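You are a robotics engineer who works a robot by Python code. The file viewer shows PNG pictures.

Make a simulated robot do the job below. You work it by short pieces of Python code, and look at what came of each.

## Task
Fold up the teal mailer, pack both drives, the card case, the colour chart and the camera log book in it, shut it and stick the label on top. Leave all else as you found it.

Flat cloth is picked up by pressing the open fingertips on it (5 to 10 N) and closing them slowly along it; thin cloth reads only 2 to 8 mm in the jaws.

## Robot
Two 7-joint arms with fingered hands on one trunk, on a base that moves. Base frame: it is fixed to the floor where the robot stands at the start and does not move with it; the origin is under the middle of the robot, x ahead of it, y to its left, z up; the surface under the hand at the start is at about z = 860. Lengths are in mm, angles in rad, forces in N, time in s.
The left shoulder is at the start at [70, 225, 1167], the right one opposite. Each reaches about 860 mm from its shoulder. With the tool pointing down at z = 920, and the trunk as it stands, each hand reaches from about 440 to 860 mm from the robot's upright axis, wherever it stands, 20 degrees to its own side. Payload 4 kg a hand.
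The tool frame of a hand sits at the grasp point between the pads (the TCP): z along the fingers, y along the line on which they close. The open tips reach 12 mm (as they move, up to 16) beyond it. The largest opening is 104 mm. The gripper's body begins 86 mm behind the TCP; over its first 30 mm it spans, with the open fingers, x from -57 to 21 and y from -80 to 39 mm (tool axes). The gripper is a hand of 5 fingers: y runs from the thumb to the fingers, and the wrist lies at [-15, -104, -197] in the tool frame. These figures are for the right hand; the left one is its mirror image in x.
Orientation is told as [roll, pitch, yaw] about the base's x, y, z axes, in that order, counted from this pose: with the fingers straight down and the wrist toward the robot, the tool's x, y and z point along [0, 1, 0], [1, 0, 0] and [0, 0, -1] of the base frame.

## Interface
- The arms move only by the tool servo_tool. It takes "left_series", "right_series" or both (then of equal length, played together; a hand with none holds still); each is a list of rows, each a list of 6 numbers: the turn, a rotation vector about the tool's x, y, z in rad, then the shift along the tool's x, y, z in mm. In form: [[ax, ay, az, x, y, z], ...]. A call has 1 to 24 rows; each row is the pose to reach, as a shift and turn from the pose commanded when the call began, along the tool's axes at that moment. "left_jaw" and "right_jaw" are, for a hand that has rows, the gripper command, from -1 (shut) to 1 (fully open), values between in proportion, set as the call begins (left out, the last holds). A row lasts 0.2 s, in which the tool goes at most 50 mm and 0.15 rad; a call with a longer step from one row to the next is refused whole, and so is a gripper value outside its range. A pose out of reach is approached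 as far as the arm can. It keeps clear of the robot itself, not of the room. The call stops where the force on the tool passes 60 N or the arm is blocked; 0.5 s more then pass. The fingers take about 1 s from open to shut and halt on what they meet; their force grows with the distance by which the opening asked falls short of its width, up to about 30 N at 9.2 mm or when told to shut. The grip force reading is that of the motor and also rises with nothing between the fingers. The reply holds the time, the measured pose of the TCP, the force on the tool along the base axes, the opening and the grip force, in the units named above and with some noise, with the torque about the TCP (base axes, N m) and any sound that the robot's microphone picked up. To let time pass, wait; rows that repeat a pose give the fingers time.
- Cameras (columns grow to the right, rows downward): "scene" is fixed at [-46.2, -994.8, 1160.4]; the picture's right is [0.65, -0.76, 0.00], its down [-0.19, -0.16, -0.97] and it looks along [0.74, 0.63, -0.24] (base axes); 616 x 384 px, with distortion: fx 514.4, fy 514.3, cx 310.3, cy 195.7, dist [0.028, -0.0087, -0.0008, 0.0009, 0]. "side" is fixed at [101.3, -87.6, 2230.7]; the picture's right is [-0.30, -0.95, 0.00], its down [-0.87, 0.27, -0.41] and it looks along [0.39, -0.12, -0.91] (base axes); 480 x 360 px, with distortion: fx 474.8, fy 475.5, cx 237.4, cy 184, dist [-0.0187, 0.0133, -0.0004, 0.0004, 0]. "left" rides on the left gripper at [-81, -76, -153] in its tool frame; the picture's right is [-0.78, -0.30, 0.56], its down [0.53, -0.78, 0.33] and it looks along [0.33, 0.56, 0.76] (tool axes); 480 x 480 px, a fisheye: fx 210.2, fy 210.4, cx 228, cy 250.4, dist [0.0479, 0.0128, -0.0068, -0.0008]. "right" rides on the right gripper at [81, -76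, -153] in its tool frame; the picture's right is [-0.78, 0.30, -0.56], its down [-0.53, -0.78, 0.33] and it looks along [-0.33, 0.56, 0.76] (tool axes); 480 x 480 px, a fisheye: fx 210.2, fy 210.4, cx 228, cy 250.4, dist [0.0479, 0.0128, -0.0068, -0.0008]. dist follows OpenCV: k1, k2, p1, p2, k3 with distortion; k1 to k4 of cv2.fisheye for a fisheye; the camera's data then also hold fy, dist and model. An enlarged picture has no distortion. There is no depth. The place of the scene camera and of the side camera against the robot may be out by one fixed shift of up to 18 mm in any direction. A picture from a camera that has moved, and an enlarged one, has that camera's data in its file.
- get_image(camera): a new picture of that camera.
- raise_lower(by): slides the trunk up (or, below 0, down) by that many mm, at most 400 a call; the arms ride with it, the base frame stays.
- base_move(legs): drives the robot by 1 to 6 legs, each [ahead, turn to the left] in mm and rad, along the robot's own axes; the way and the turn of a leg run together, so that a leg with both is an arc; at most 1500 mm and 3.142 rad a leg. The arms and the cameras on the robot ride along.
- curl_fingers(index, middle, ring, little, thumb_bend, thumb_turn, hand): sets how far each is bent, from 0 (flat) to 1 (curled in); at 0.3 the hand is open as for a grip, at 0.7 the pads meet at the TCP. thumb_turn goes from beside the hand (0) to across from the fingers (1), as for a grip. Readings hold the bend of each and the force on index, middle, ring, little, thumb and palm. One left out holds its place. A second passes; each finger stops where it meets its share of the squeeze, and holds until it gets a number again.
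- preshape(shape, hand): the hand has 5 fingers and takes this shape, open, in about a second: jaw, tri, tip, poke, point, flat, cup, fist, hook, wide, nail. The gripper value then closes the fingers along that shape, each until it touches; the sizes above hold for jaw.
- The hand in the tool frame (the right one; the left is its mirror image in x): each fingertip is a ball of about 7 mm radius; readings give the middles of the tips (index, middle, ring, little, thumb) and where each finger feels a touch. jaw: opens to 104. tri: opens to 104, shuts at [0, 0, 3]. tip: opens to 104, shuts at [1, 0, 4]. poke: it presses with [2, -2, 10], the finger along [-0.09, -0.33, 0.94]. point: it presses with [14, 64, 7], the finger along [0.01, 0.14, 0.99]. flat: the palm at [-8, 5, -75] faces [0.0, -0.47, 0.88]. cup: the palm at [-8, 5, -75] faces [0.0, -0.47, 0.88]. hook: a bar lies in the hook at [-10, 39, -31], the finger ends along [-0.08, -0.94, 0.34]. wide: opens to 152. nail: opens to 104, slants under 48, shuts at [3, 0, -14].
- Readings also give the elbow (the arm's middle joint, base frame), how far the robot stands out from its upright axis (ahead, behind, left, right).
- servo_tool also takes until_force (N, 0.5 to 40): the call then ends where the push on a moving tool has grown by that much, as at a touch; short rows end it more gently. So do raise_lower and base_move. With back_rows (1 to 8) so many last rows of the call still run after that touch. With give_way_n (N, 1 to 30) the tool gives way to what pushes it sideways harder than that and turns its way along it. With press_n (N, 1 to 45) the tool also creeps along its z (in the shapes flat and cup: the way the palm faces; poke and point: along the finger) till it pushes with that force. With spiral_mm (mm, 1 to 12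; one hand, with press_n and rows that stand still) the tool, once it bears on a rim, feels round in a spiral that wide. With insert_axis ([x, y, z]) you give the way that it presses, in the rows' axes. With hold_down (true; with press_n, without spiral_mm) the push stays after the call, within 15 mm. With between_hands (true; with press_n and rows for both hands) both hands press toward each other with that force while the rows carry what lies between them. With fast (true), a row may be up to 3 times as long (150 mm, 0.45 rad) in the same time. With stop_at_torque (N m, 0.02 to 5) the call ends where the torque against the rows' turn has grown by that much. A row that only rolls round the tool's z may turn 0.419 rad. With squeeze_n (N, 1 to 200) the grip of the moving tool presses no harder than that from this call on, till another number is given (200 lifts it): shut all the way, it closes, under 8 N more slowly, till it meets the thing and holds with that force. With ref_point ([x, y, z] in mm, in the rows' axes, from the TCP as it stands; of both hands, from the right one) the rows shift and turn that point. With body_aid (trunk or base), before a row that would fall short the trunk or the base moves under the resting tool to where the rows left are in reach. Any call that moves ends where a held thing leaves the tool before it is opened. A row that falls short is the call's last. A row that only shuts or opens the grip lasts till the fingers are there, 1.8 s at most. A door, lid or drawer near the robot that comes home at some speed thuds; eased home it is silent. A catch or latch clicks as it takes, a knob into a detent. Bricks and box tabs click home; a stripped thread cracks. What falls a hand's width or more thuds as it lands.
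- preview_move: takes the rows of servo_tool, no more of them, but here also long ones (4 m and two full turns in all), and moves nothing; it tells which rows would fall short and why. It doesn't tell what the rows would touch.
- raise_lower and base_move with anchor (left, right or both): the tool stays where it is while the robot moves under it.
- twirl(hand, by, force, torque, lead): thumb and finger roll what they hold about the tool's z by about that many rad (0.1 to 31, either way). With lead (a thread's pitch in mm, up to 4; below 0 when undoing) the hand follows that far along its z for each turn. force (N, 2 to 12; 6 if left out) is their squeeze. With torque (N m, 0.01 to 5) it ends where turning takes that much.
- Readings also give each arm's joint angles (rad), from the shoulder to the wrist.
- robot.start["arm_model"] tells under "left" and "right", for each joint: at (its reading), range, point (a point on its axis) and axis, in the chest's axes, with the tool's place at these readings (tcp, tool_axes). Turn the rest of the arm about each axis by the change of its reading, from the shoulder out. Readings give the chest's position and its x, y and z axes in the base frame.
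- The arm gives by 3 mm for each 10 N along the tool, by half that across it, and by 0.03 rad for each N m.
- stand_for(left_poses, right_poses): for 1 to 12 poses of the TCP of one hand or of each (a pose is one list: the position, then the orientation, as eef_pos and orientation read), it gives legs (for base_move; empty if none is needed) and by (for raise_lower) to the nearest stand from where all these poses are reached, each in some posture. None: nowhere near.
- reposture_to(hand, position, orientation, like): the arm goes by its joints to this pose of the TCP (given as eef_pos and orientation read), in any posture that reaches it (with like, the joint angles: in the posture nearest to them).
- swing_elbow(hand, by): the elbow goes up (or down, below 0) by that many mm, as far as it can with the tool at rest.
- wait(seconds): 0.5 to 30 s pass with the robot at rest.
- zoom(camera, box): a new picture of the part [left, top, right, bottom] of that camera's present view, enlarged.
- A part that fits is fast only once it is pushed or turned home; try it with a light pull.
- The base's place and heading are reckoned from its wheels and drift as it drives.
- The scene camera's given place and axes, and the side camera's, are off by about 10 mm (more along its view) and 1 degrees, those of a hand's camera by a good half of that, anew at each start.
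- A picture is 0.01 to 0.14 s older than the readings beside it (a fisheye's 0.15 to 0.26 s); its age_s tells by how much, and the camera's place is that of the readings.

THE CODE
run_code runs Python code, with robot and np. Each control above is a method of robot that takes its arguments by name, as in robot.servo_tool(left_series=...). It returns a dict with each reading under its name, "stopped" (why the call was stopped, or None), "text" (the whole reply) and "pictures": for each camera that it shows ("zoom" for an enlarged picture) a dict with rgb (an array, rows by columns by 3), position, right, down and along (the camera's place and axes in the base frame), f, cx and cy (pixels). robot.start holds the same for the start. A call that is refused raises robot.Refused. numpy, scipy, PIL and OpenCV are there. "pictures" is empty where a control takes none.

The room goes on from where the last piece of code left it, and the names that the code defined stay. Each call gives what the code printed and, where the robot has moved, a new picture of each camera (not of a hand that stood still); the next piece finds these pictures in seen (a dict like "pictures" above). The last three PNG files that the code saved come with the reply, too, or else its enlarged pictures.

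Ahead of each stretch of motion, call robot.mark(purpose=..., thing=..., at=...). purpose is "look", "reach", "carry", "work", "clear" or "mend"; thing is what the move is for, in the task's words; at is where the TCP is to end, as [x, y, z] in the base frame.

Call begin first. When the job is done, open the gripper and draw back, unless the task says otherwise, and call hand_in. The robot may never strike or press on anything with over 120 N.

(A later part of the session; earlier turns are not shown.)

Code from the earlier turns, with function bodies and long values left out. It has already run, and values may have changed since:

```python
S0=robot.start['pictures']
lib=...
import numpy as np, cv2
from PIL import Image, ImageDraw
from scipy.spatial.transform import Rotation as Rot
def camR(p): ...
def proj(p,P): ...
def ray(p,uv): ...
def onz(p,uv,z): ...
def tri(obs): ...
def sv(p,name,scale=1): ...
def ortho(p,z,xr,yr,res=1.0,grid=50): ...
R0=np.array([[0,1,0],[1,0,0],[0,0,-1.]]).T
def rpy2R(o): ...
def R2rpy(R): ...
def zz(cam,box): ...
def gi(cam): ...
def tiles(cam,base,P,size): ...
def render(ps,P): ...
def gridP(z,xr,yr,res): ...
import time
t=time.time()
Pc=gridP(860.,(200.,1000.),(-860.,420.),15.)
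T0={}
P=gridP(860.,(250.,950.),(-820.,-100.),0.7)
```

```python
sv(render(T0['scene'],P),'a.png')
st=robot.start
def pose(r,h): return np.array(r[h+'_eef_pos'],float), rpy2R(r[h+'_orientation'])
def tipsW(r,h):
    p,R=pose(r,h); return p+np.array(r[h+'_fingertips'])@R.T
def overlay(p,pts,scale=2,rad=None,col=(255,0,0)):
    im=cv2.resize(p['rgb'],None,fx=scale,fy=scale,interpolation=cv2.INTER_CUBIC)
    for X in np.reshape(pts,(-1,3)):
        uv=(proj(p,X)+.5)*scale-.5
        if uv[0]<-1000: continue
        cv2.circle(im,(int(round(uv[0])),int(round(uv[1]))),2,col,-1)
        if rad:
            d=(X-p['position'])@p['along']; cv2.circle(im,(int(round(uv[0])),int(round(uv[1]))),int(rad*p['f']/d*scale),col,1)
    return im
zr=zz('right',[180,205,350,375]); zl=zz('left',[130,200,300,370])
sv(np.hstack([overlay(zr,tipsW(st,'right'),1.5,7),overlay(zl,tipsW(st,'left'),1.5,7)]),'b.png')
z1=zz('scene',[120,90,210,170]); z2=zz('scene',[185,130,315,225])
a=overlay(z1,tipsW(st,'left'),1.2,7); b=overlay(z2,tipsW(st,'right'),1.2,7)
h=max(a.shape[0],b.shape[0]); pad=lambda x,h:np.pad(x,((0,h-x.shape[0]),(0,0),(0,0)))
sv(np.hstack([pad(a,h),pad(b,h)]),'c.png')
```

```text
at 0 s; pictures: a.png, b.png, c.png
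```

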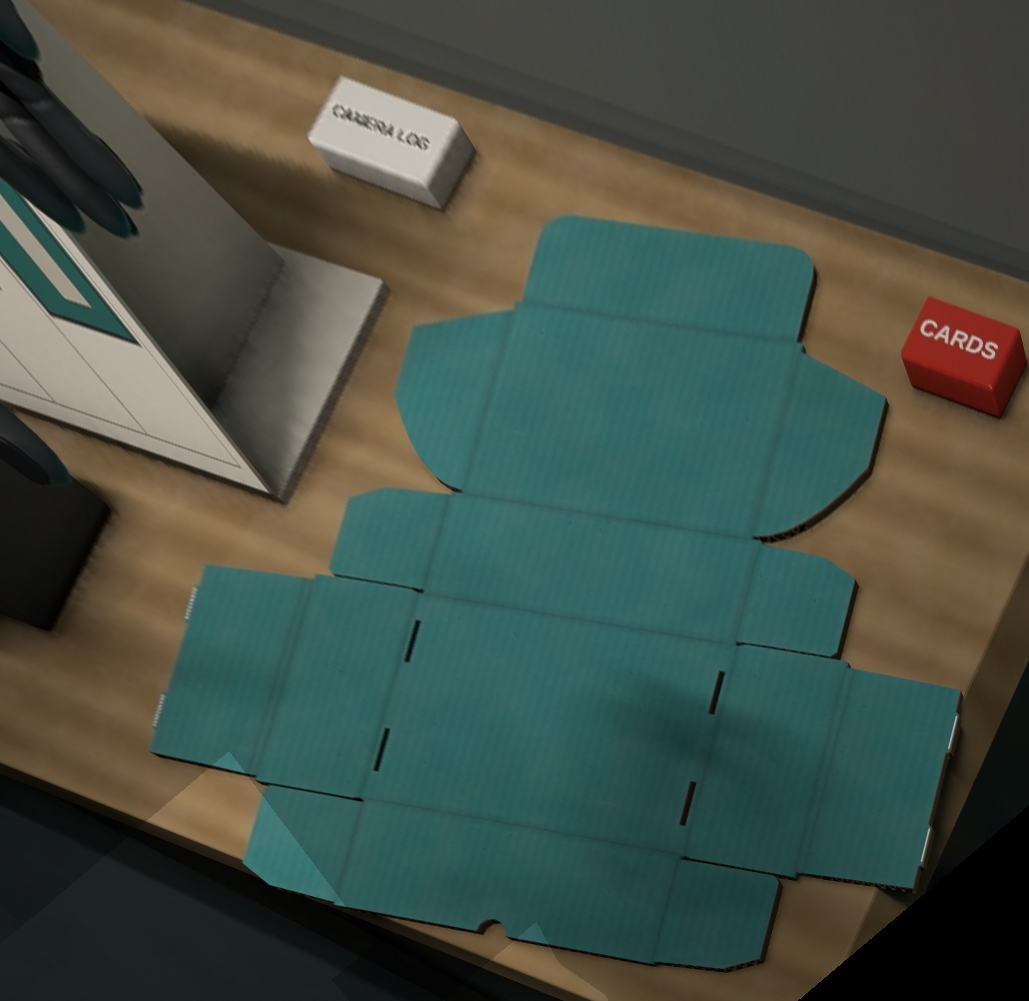

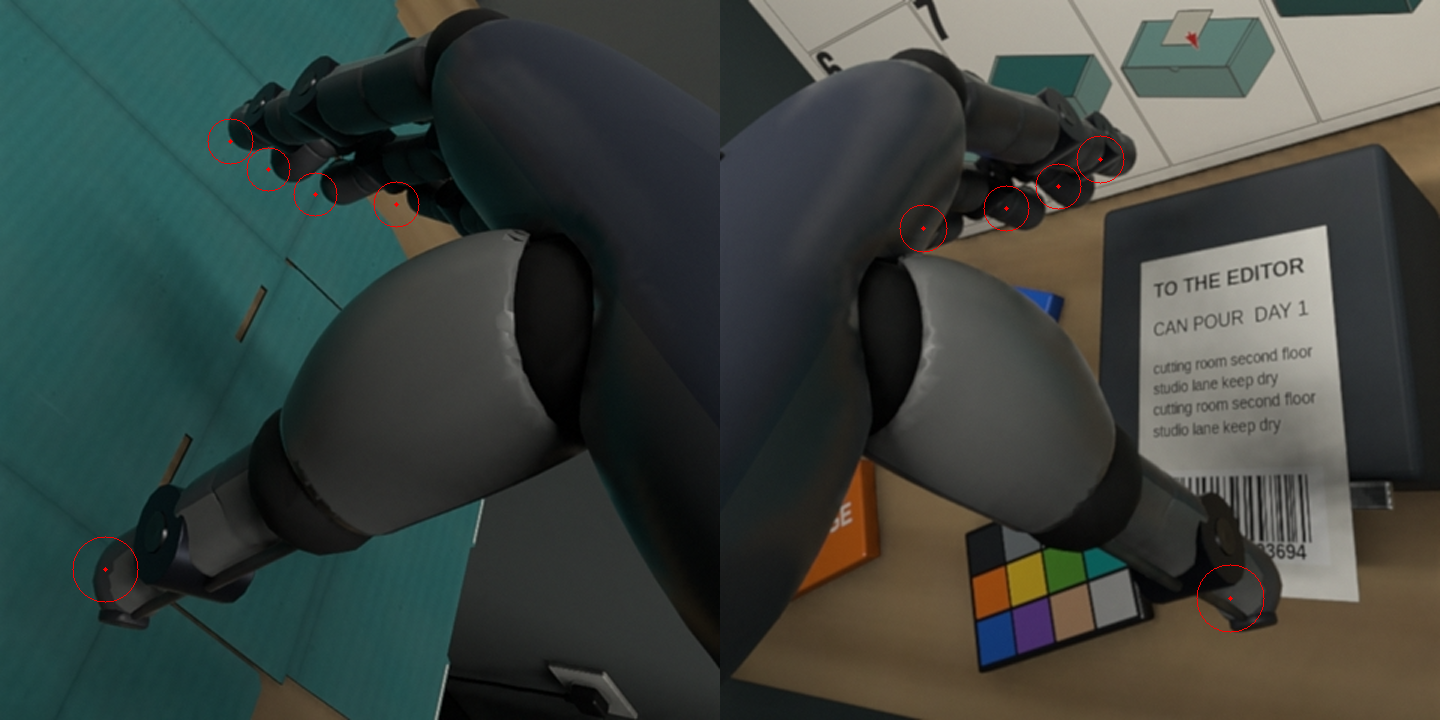

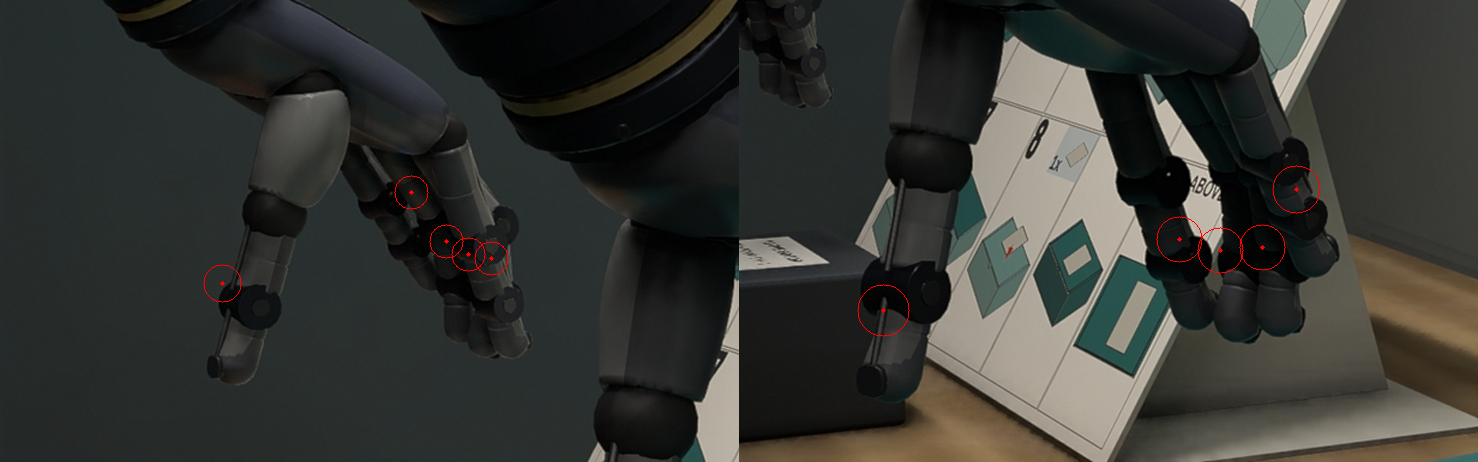

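```python
from scipy.optimize import least_squares
def o2w(c,r,xr=(250.,950.),yr=(-820.,-100.),res=0.7,z=860.): return np.array([xr[1]-res*r,yr[1]-res*c,z])
obs={'side':dict(A=(88,684),B=(132,469),C=(256,484),D=(347,192),E=(331,272),F=(461,167),G=(790,230),H=(885,298),I=(934,852),J=(978,636),sLF=(374,565),sLN=(349,688),fL=(308,858),fR=(658,929),N=(486,880),e1=(205,812),e2=(237,837)),
'right':dict(A=(43,686),B=(84,466),C=(212,481),D=(303,180),E=(287,264),F=(420,152),G=(759,212),I=(914,855),sLF=(333,561),sLN=(308,688),sRF=(684,629),fL=(268,863),fR=(629,935),N=(450,885),e1=(162,817),e2=(195,843)),
'left':dict(A=(55,684),B=(96,476),C=(218,490),D=(306,206),E=(290,284),F=(416,180)),
'scene':dict(A=(152,751),B=(205,566),C=(316,575),D=(413,326),E=(395,394),F=(517,303),G=(802,344),H=(884,398),I=(912,887),J=(959,688),sLF=(412,641),sLN=(382,749),sRF=(717,692),sRN=(688,803),fL=(336,902),fR=(654,962),N=(492,919),e1=(243,861),e2=(270,885))}
def camdir(p,X):
    d=camR(p)@(np.asarray(X)-p['position']); return d/np.linalg.norm(d)
def pixdir(p,uv,scale=1):
    uv=(np.array(uv,float)+.5)/scale-.5; d=camR(p)@ray(p,uv)[0]; return d/np.linalg.norm(d)
tipobs=[]
tr,tl=tipsW(st,'right'),tipsW(st,'left')
for i,uv in ((0,(251,128)),(1,(294,159)),(2,(342,181)),(4,(126,590))): tipobs.append(('right',tr[i],pixdir(zr,uv,1.5)))
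for i,uv in ((0,(1114,155)),(1,(1072,185)),(2,(1023,205)),(4,(1249,592))): tipobs.append(('left',tl[i],pixdir(zl,(uv[0]-720,uv[1]),1.5)))
for i,uv in ((4,(240,365)),(0,(511,341))): tipobs.append(('scene',tl[i],pixdir(z1,uv,1.2)))
for i,uv in ((4,(896,376)),(0,(1193,307)),(1,(1239,319)),(2,(1280,313)),(3,(1316,254))): tipobs.append(('scene',tr[i],pixdir(z2,(uv[0]-739,uv[1]),1.2)))
names=sorted({k for o in obs.values() for k in o}); cams=['side','scene','right','left']
def corr(p,c):
    q=dict(p); R=camR(p); q['position']=np.asarray(p['position'])+R.T@c[:3]
    R2=Rot.from_rotvec(c[3:]).as_matrix().T@R; q['right'],q['down'],q['along']=R2; return q
def resid(x,verbose=False):
    C={c:x[6*i:6*i+6] for i,c in enumerate(cams)}; z=x[24]; pts=dict(zip(names,x[25:].reshape(-1,2))); r=[]
    for c in cams:
        q=corr(S0[c],C[c])
        for k,(cc,rr) in obs[c].items():
            d0=camdir(S0[c],o2w(cc,rr)); X=np.r_[pts[k],z]
            dw=camR(q).T@d0; Xh=q['position']+dw*(z-q['position'][2])/dw[2]
            r+=list((Xh-X)[:2]/(0.8 if c in('side','right') else 1.5))
        sp,sa=(14,0.017) if c in('side','scene') else (5,0.01)
        r+=list(C[c][:3]/sp)+list(C[c][3:]/sa)
    for c,X,d in tipobs:
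        q=corr(S0[c],C[c]); e=(camdir(q,X)-d)*np.linalg.norm(X-q['position']); r+=list(e/1.2)
        if verbose: print(c,e)
    r.append((z-863)/3)
    return np.array(r)
x0=np.r_[np.zeros(24),863,np.concatenate([o2w(*[obs[c][k] for c in ('right','side','scene') if k in obs[c]][0])[:2] for k in names])]
sol=least_squares(resid,x0,x_scale='jac'); resid(sol.x,True)
print('rms',np.sqrt(np.mean(sol.fun**2)),'z',sol.x[24])
CAL={c:sol.x[6*i:6*i+6].copy() for i,c in enumerate(cams)}
for c in cams: print(c,CAL[c][:3],np.degrees(CAL[c][3:]))
pts=dict(zip(names,sol.x[25:].reshape(-1,2)))
for k in names: print(k,pts[k])
for a,b in (('A','I'),('B','J'),('F','G'),('fL','fR'),('D','H'),('sLF','sRF')):
    d=pts[a]-pts[b]; print(a,b,np.linalg.norm(d),np.degrees(np.arctan2(-d[0],d[1])),(pts[a]+pts[b])/2)
```

```text
right [ 0.6  0.6 -0. ]
right [-0.4  0.2  0.1]
right [-0.1  1.1  0. ]
right [ 1.3 -1.8  1.1]
left [0.  0.7 0. ]
left [ 0.1 -0.2  0. ]
left [-0.5  0.1 -0.1]
left [ 0.1 -1.2  0.6]
scene [-0.3 -0.5 -0.1]
scene [-0.6  0.8 -0.1]
scene [-0.7 -1.  -0.1]
scene [ 0.7 -0.   0.1]
scene [-0.8 -0.3 -0.1]
scene [-0.2  0.5 -0. ]
scene [-0.5  0.6 -0. ]
rms 0.48464557601733066 z 862.8605656696018
side [-5.6  0.3 11.6] [-0.5 -0.7  0.1]
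scene [-2.1  6.8 12.1] [ 2.2 -0.3 -0.6]
right [-4.7  2.9  8. ] [ 0.1 -0.4  0.4]
left [-5.1  0.3 -3.8] [-0.1  0.3  0.1]
A [ 466.7 -136.7]
B [ 614.9 -165.5]
C [ 604.2 -252. ]
D [ 805.4 -313.6]
E [ 749.8 -302.9]
F [ 822.5 -392.3]
G [ 778.4 -617.5]
H [ 731.6 -682.6]
I [ 351.1 -718.4]
J [ 499.9 -747.4]
N [ 331.6 -411.3]
e1 [ 378.1 -217.5]
e2 [ 360.5 -239.8]
fL [ 346.6 -289.2]
fR [ 298.  -530.5]
sLF [ 548.9 -333.3]
sLN [ 464.  -316.4]
sRF [ 501.9 -567.4]
sRN [ 417.  -550.3]
A I 593.0612563205708 -11.240713968212042 [ 408.9 -427.5]
B J 593.1400459195683 -11.17870524044014 [ 557.4 -456.5]
F G 229.53551675494532 -11.072610898681637 [ 800.4 -504.9]
fL fR 246.05753472169252 -11.376206304975456 [ 322.3 -409.9]
D H 376.32111653603704 -11.308984629504934 [ 768.5 -498.1]
sLF sRF 238.80473613850043 -11.34210288309304 [ 525.4 -450.3]
at 0 s; pictures: none, as the robot has not moved
```

```python
def cp(p,cam): 
    q=corr(p,CAL[cam]); return q
def Rz(a): c,s=np.cos(a),np.sin(a); return np.array([[c,-s,0],[s,c,0],[0,0,1.]])
def Rx(a): c,s=np.cos(a),np.sin(a); return np.array([[1,0,0],[0,c,-s],[0,s,c]])
def Ry(a): c,s=np.cos(a),np.sin(a); return np.array([[c,0,s],[0,1,0],[-s,0,c]])
BO=np.array([483.0,-441.9,860.]); BA=np.radians(-11.25)
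def b2w(P,O=None,A=None):
    O=BO if O is None else O; A=BA if A is None else A
    return np.asarray(P,float)@Rz(A).T+O
def w2b(P,O=None,A=None):
    O=BO if O is None else O; A=BA if A is None else A
    return (np.asarray(P,float)-O)@Rz(A)
def drawgrid(im,xr,yr,res,grid,al=0.25):
    ov=im.copy()
    for x in np.arange(np.ceil(xr[0]/grid)*grid,xr[1],grid):
        r=int(round((xr[1]-x)/res)); cv2.line(ov,(0,r),(im.shape[1],r),(255,255,0),1)
    for y in np.arange(np.ceil(yr[0]/grid)*grid,yr[1],grid):
        c=int(round((yr[1]-y)/res)); cv2.line(ov,(c,0),(c,im.shape[0]),(255,255,0),1)
    im=cv2.addWeighted(im,1-al,ov,al,0)
    for x in np.arange(np.ceil(xr[0]/grid)*grid,xr[1],grid):
        r=int(round((xr[1]-x)/res)); cv2.putText(im,str(int(x)),(2,r-2),0,0.38,(255,255,0),1)
    for y in np.arange(np.ceil(yr[0]/grid)*grid,yr[1],grid):
        c=int(round((yr[1]-y)/res)); cv2.putText(im,str(int(y)),(c+2,12),0,0.38,(255,255,0),1)
    return im
def gam(im,g=0.7): return (255*(im/255.)**g).astype(np.uint8)
def borth(ps,z,ur,vr,res,grid=20,O=None,A=None,al=0.2):
    im=gam(render(ps,b2w(gridP(z,ur,vr,res),O,A)))
    return drawgrid(im,ur,vr,res,grid,al) if grid else im
TC={c:[cp(p,c) for p in T0[c]] for c in T0}
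sv(borth(TC['right'],3.,(-180,180),(-20,320),0.3,20),'a.png')
sv(borth(TC['side'],3.,(140,420),(-20,220),0.3,20),'b.png')
im=gam(render(TC['side'],b2w(gridP(0.,(-300.,560.),(-450.,950.),1.0)))); sv(drawgrid(im,(-300,560),(-450,950),1.0,50,0.2),'c.png')
```

```text
at 0 s; pictures: a.png, b.png, c.png
```

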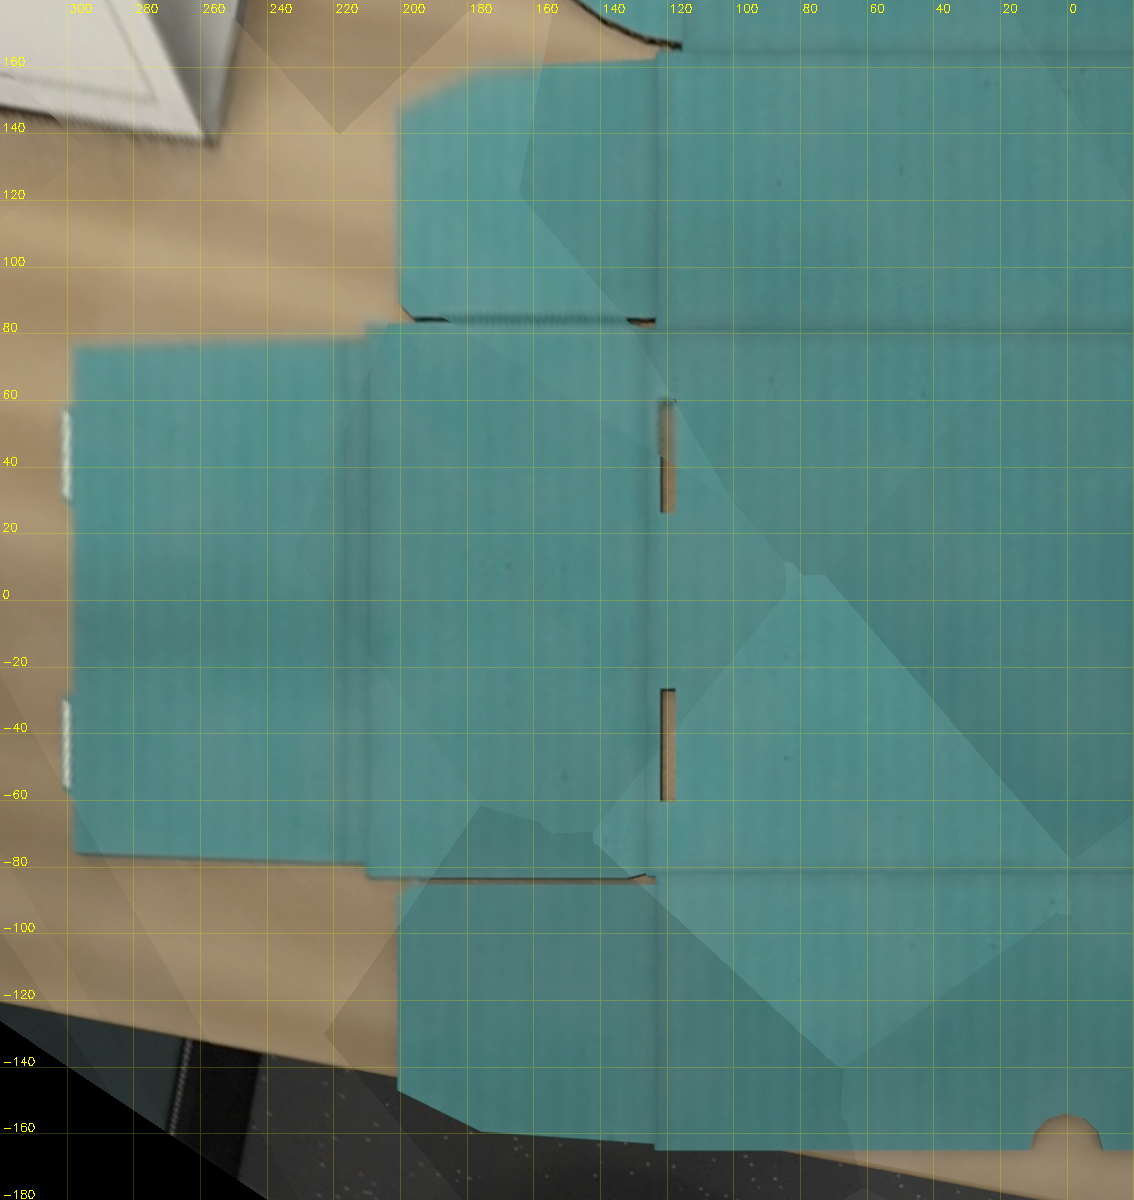

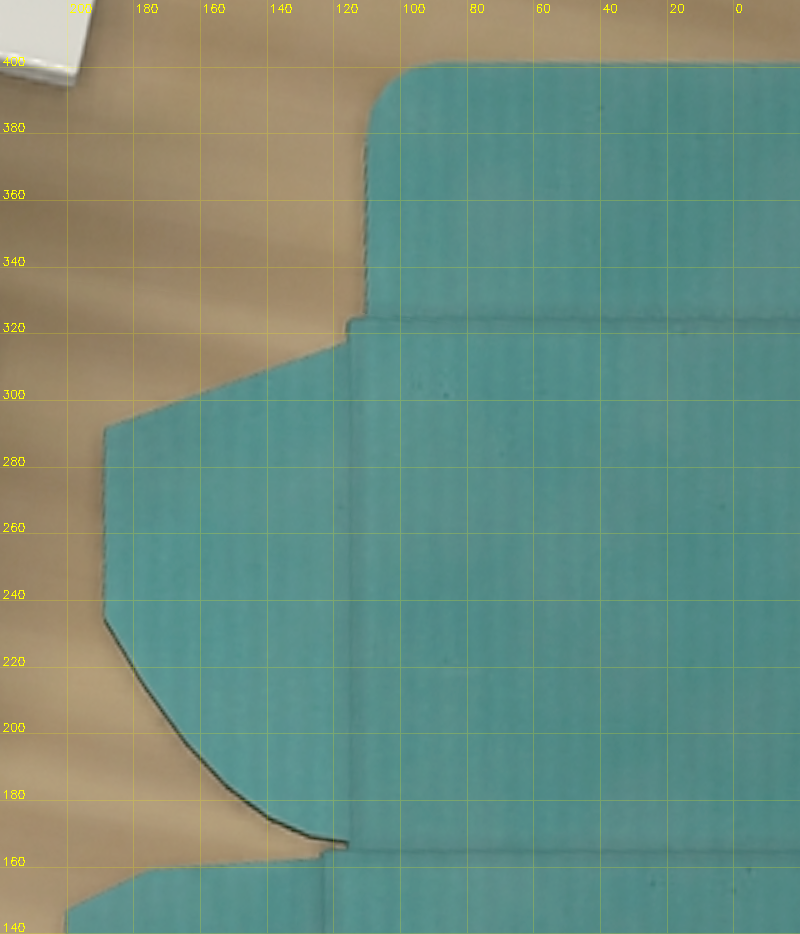

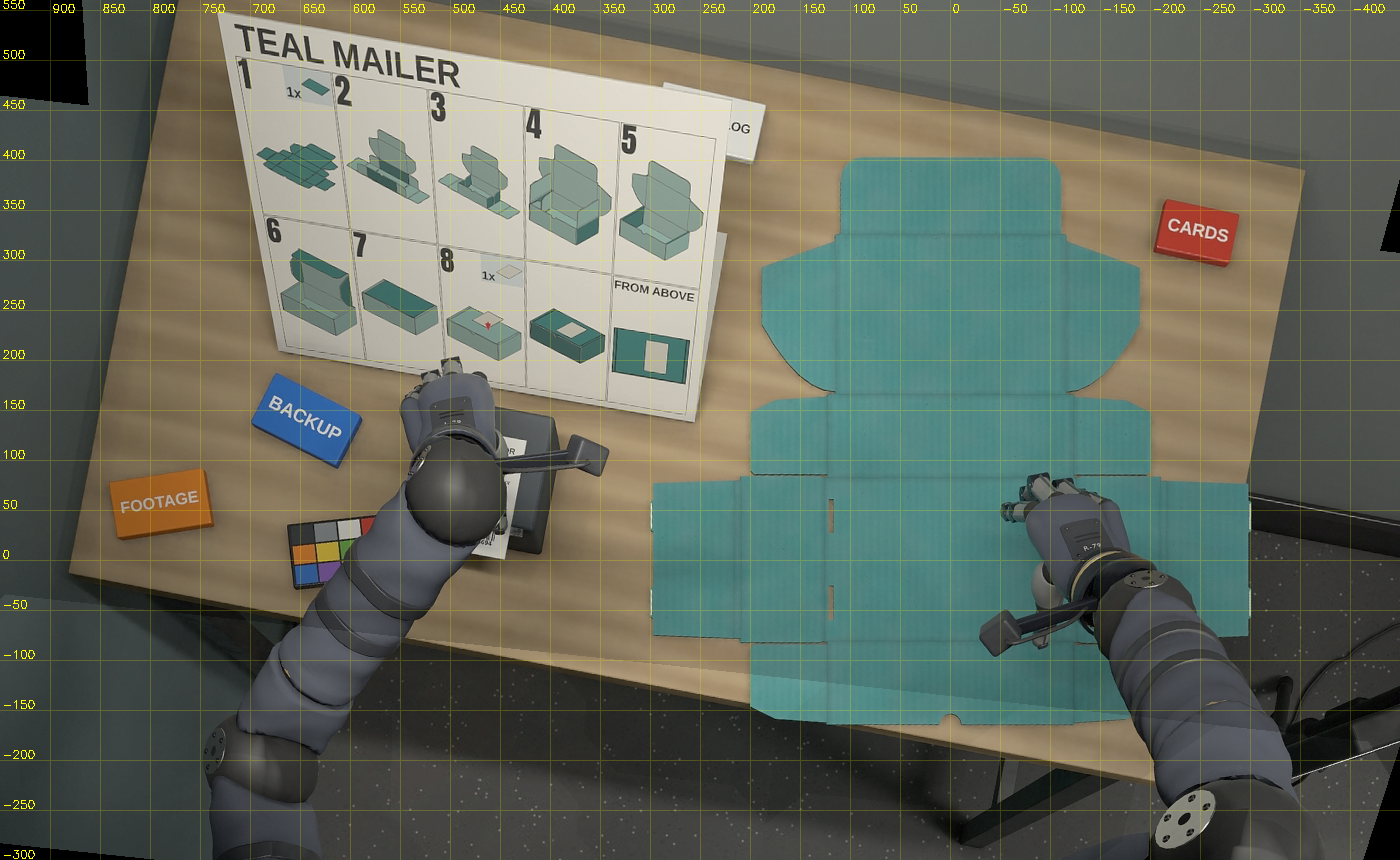

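```python
a=gam(zz('scene',[170,60,310,220])['rgb'],0.55); b=gam(zz('scene',[110,70,200,165])['rgb'],0.5)
def hcat(ims):
    h=max(i.shape[0] for i in ims); return np.hstack([np.pad(i,((0,h-i.shape[0]),(0,0),(0,0))) for i in ims])
def vcat(ims):
    w=max(i.shape[1] for i in ims); return np.vstack([np.pad(i,((0,0),(0,w-i.shape[1]),(0,0))) for i in ims])
sv(hcat([a,b]),'a.png',1.4)
a=gam(zz('right',[225,205,305,275])['rgb'],0.45); b=gam(zz('right',[195,315,265,375])['rgb'],0.45)
c=gam(zz('left',[165,195,235,260])['rgb'],0.45); d=gam(zz('left',[215,315,275,370])['rgb'],0.45)
sv(vcat([hcat([a,b]),hcat([c,d])]),'b.png',1.2)
a=gam(zz('scene',[340,310,460,384])['rgb']); b=gam(zz('scene',[385,235,485,295])['rgb'])
c=gam(zz('scene',[100,170,220,240])['rgb']); d=gam(zz('scene',[280,175,400,250])['rgb'])
sv(vcat([hcat([a,b]),hcat([c,d])]),'c.png',1.1)
```

```text
at 0 s; pictures: a.png, b.png, c.png
```

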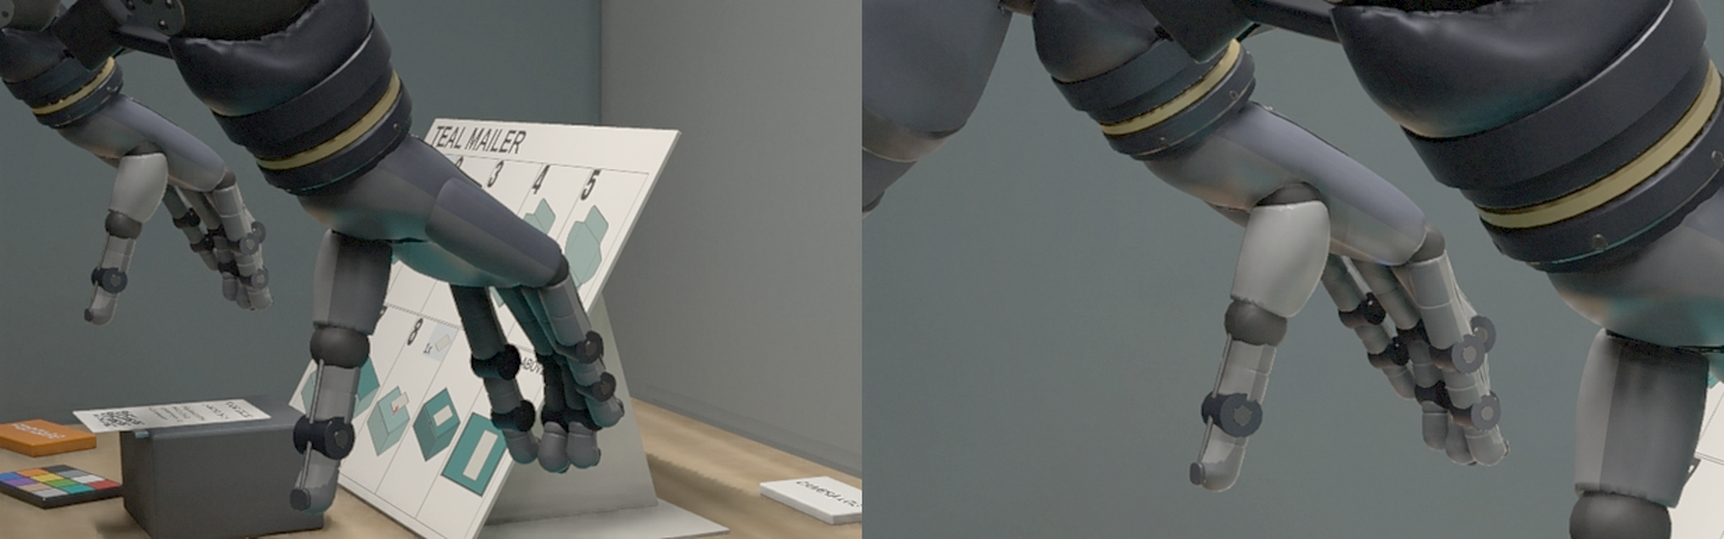

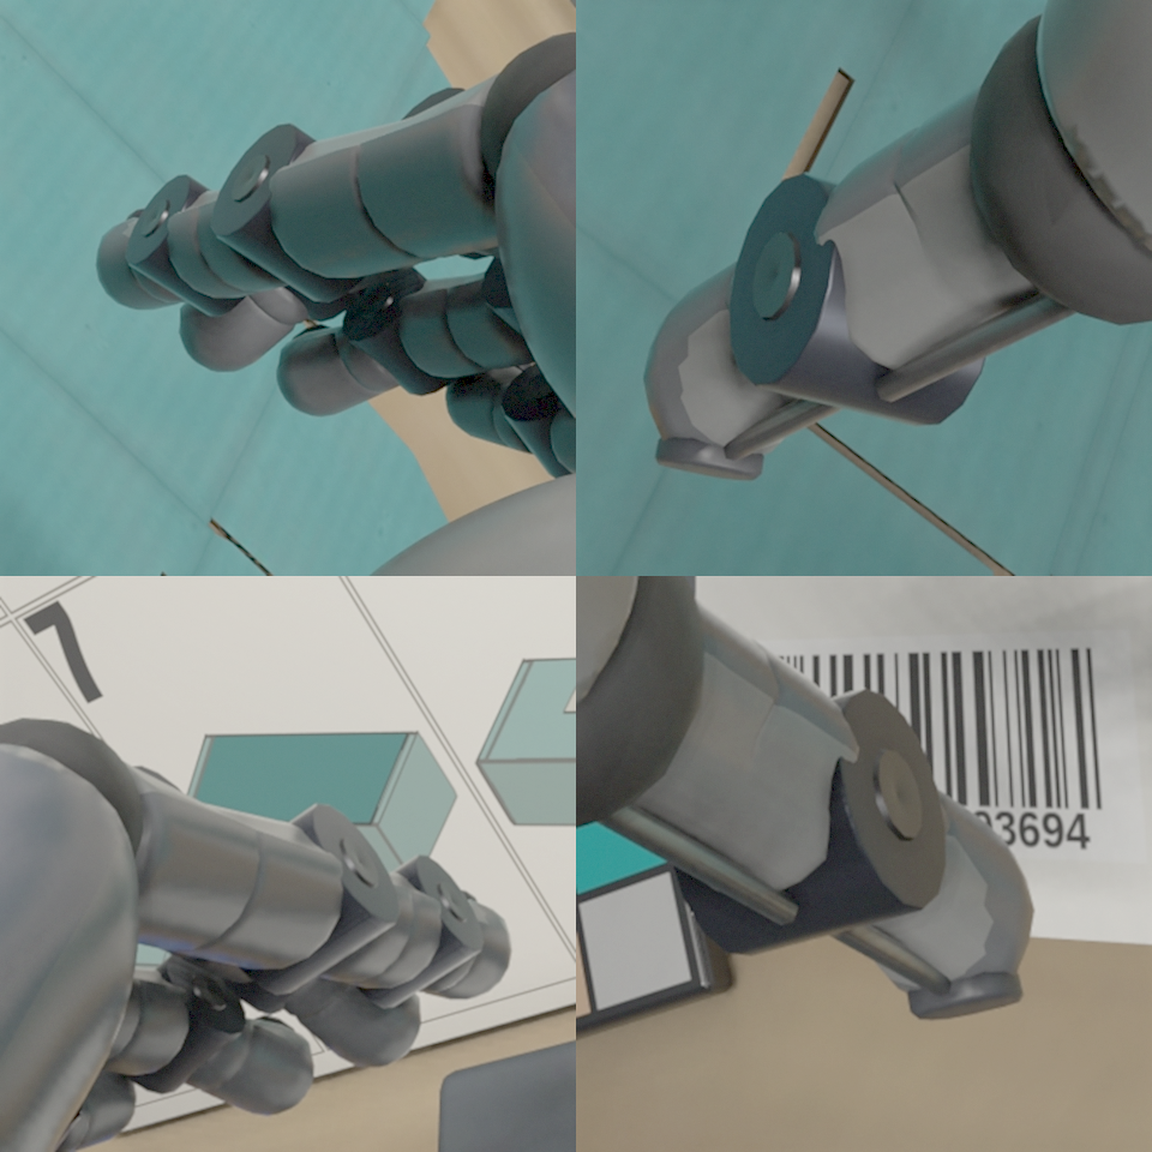

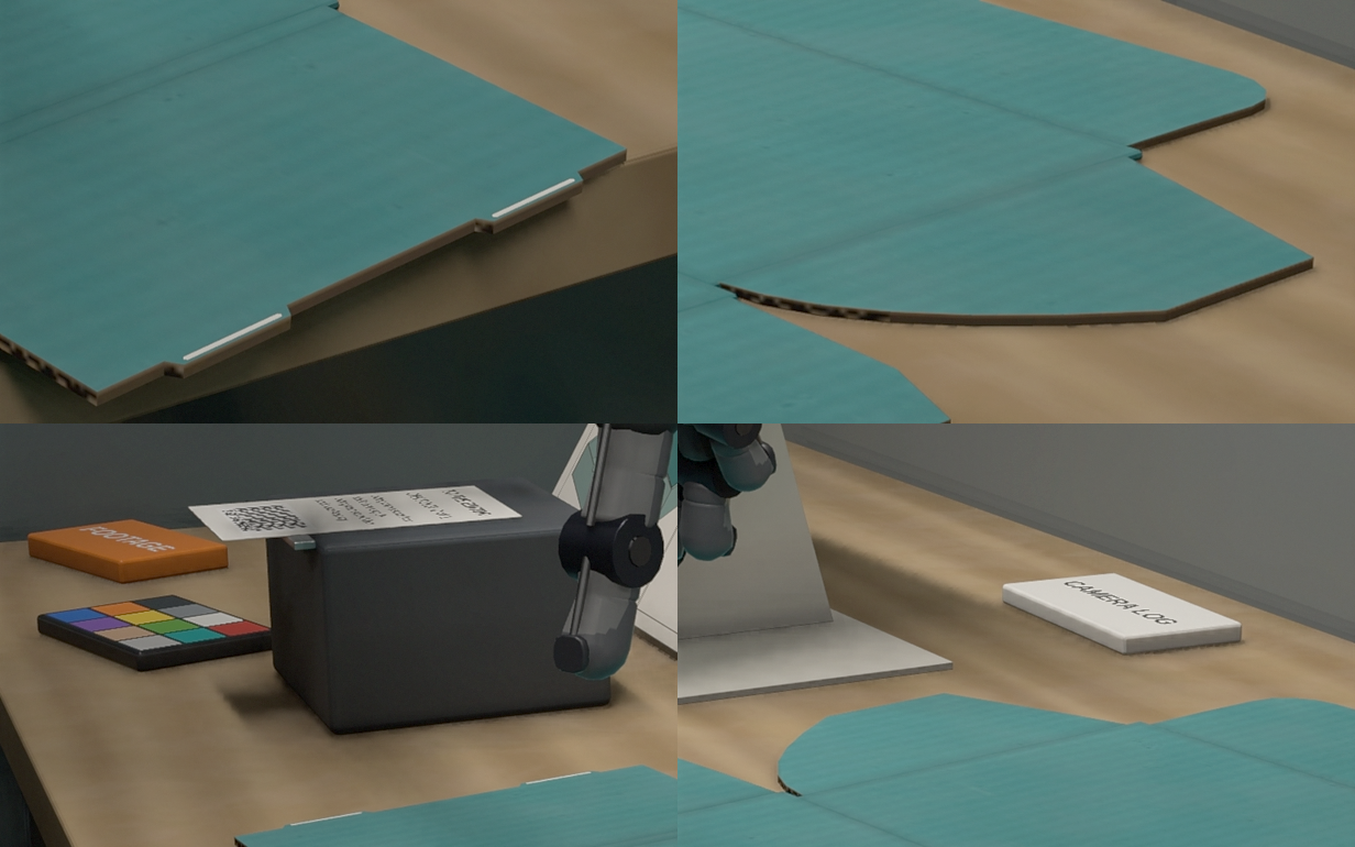

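```python
def toolplane(ps,p,R,x,yr,zr_,res=0.3):
    ys=np.arange(yr[0],yr[1],res); zs=np.arange(zr_[0],zr_[1],res)
    Z,Y=np.meshgrid(zs,ys,indexing='ij'); Pt=np.stack([np.full_like(Y,x),Y,Z],-1)
    im=gam(render(ps,Pt@R.T+p),0.5); ov=im.copy()
    for y in np.arange(np.ceil(yr[0]/20)*20,yr[1],20):
        c=int((y-yr[0])/res); cv2.line(ov,(c,0),(c,im.shape[0]),(255,255,0),1); 
    for z in np.arange(np.ceil(zr_[0]/20)*20,zr_[1],20):
        r=int((z-zr_[0])/res); cv2.line(ov,(0,r),(im.shape[1],r),(255,255,0),1)
    im=cv2.addWeighted(im,.8,ov,.2,0)
    for y in np.arange(np.ceil(yr[0]/20)*20,yr[1],20): cv2.putText(im,str(int(y)),(int((y-yr[0])/res)+2,12),0,.38,(255,255,0),1)
    for z in np.arange(np.ceil(zr_[0]/20)*20,zr_[1],20): cv2.putText(im,str(int(z)),(2,int((z-zr_[0])/res)-2),0,.38,(255,255,0),1)
    return im
pl,Rl=pose(st,'left'); pr,Rr=pose(st,'right')
zs_=[cp(zz('scene',b),'scene') for b in ([80,20,200,170],[100,0,330,225])]
sv(toolplane(zs_[:1],pl,Rl,-5.,(-160,100),(-250,20)),'a.png')
sv(toolplane(zs_[1:],pr,Rr,-15.,(-190,110),(-280,20),0.33),'b.png')
zt=cp(zz('side',[320,185,400,265]),'side')
im=gam(render([zt],gridP(pr[2]+100,(pr[0]-160,pr[0]+100),(pr[1]-120,pr[1]+140),0.3)),0.5)
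sv(drawgrid(im,(-160,100),(-120,140),0.3,20),'c.png')
```

```text
at 0 s; pictures: a.png, b.png, c.png
```

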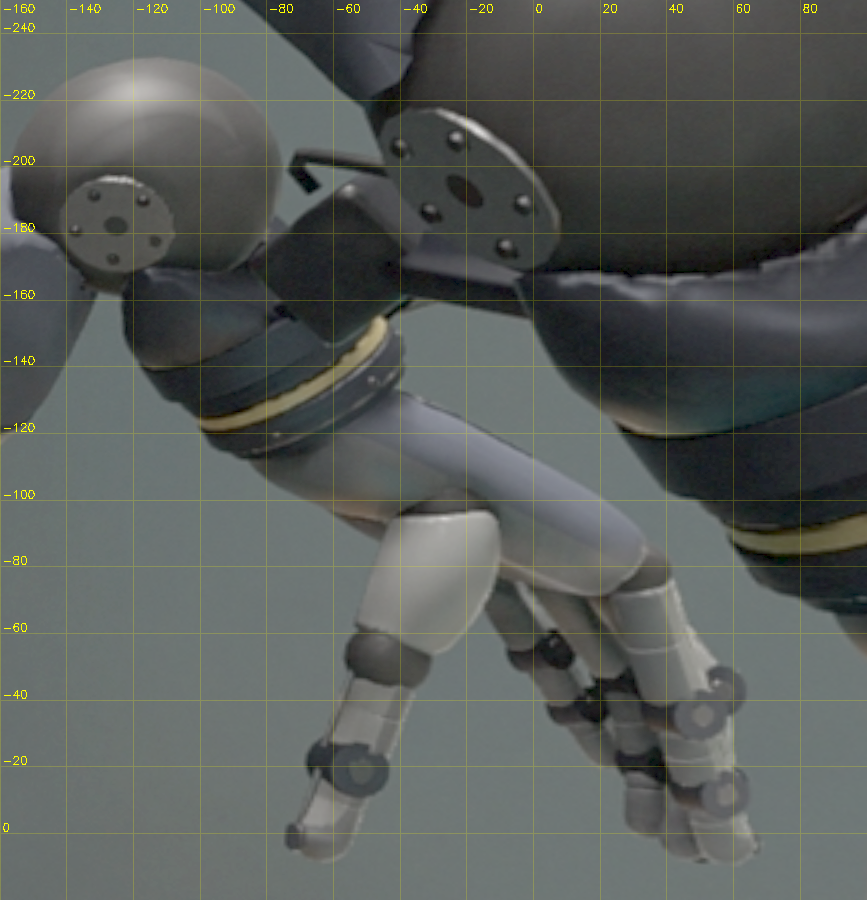

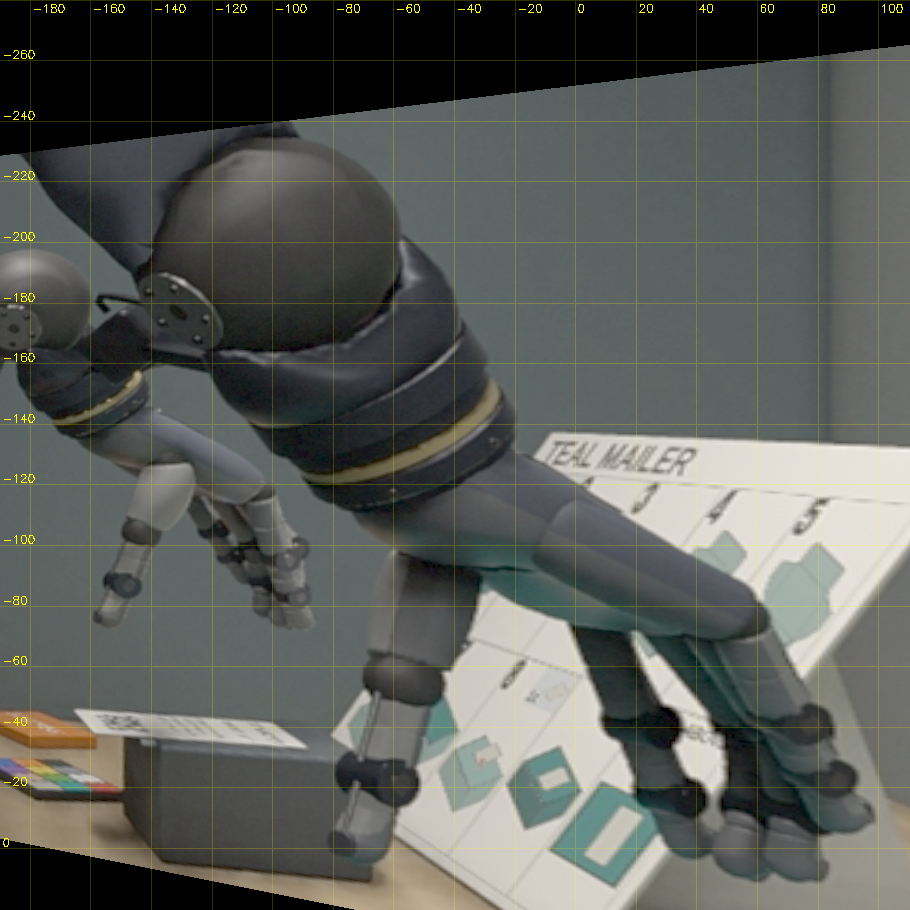

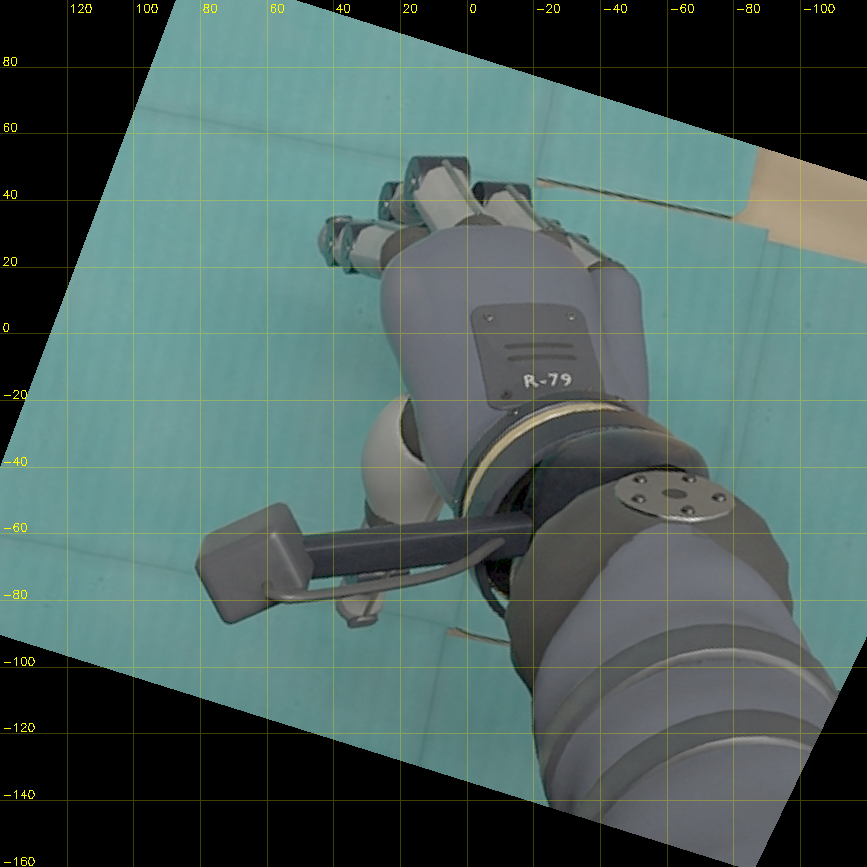

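```python
def gridim(im,step=40,scale=2,g=0.7):
    im=cv2.resize(gam(im,g),None,fx=scale,fy=scale,interpolation=cv2.INTER_CUBIC); return im
ZA=cp(zz('scene',[195,85,395,235]),'scene'); ZB=cp(zz('side',[75,85,255,205]),'side'); ZC=cp(zz('scene',[95,165,215,235]),'scene')
sv(gridim(ZA['rgb']),'a.png'); sv(gridim(ZB['rgb']),'b.png'); sv(gridim(ZC['rgb']),'c.png')
print(ZA['rgb'].shape,ZB['rgb'].shape,ZC['rgb'].shape)
```

```text
(385, 616, 3) (358, 480, 3) (385, 616, 3)
at 0 s; pictures: a.png, b.png, c.png
```

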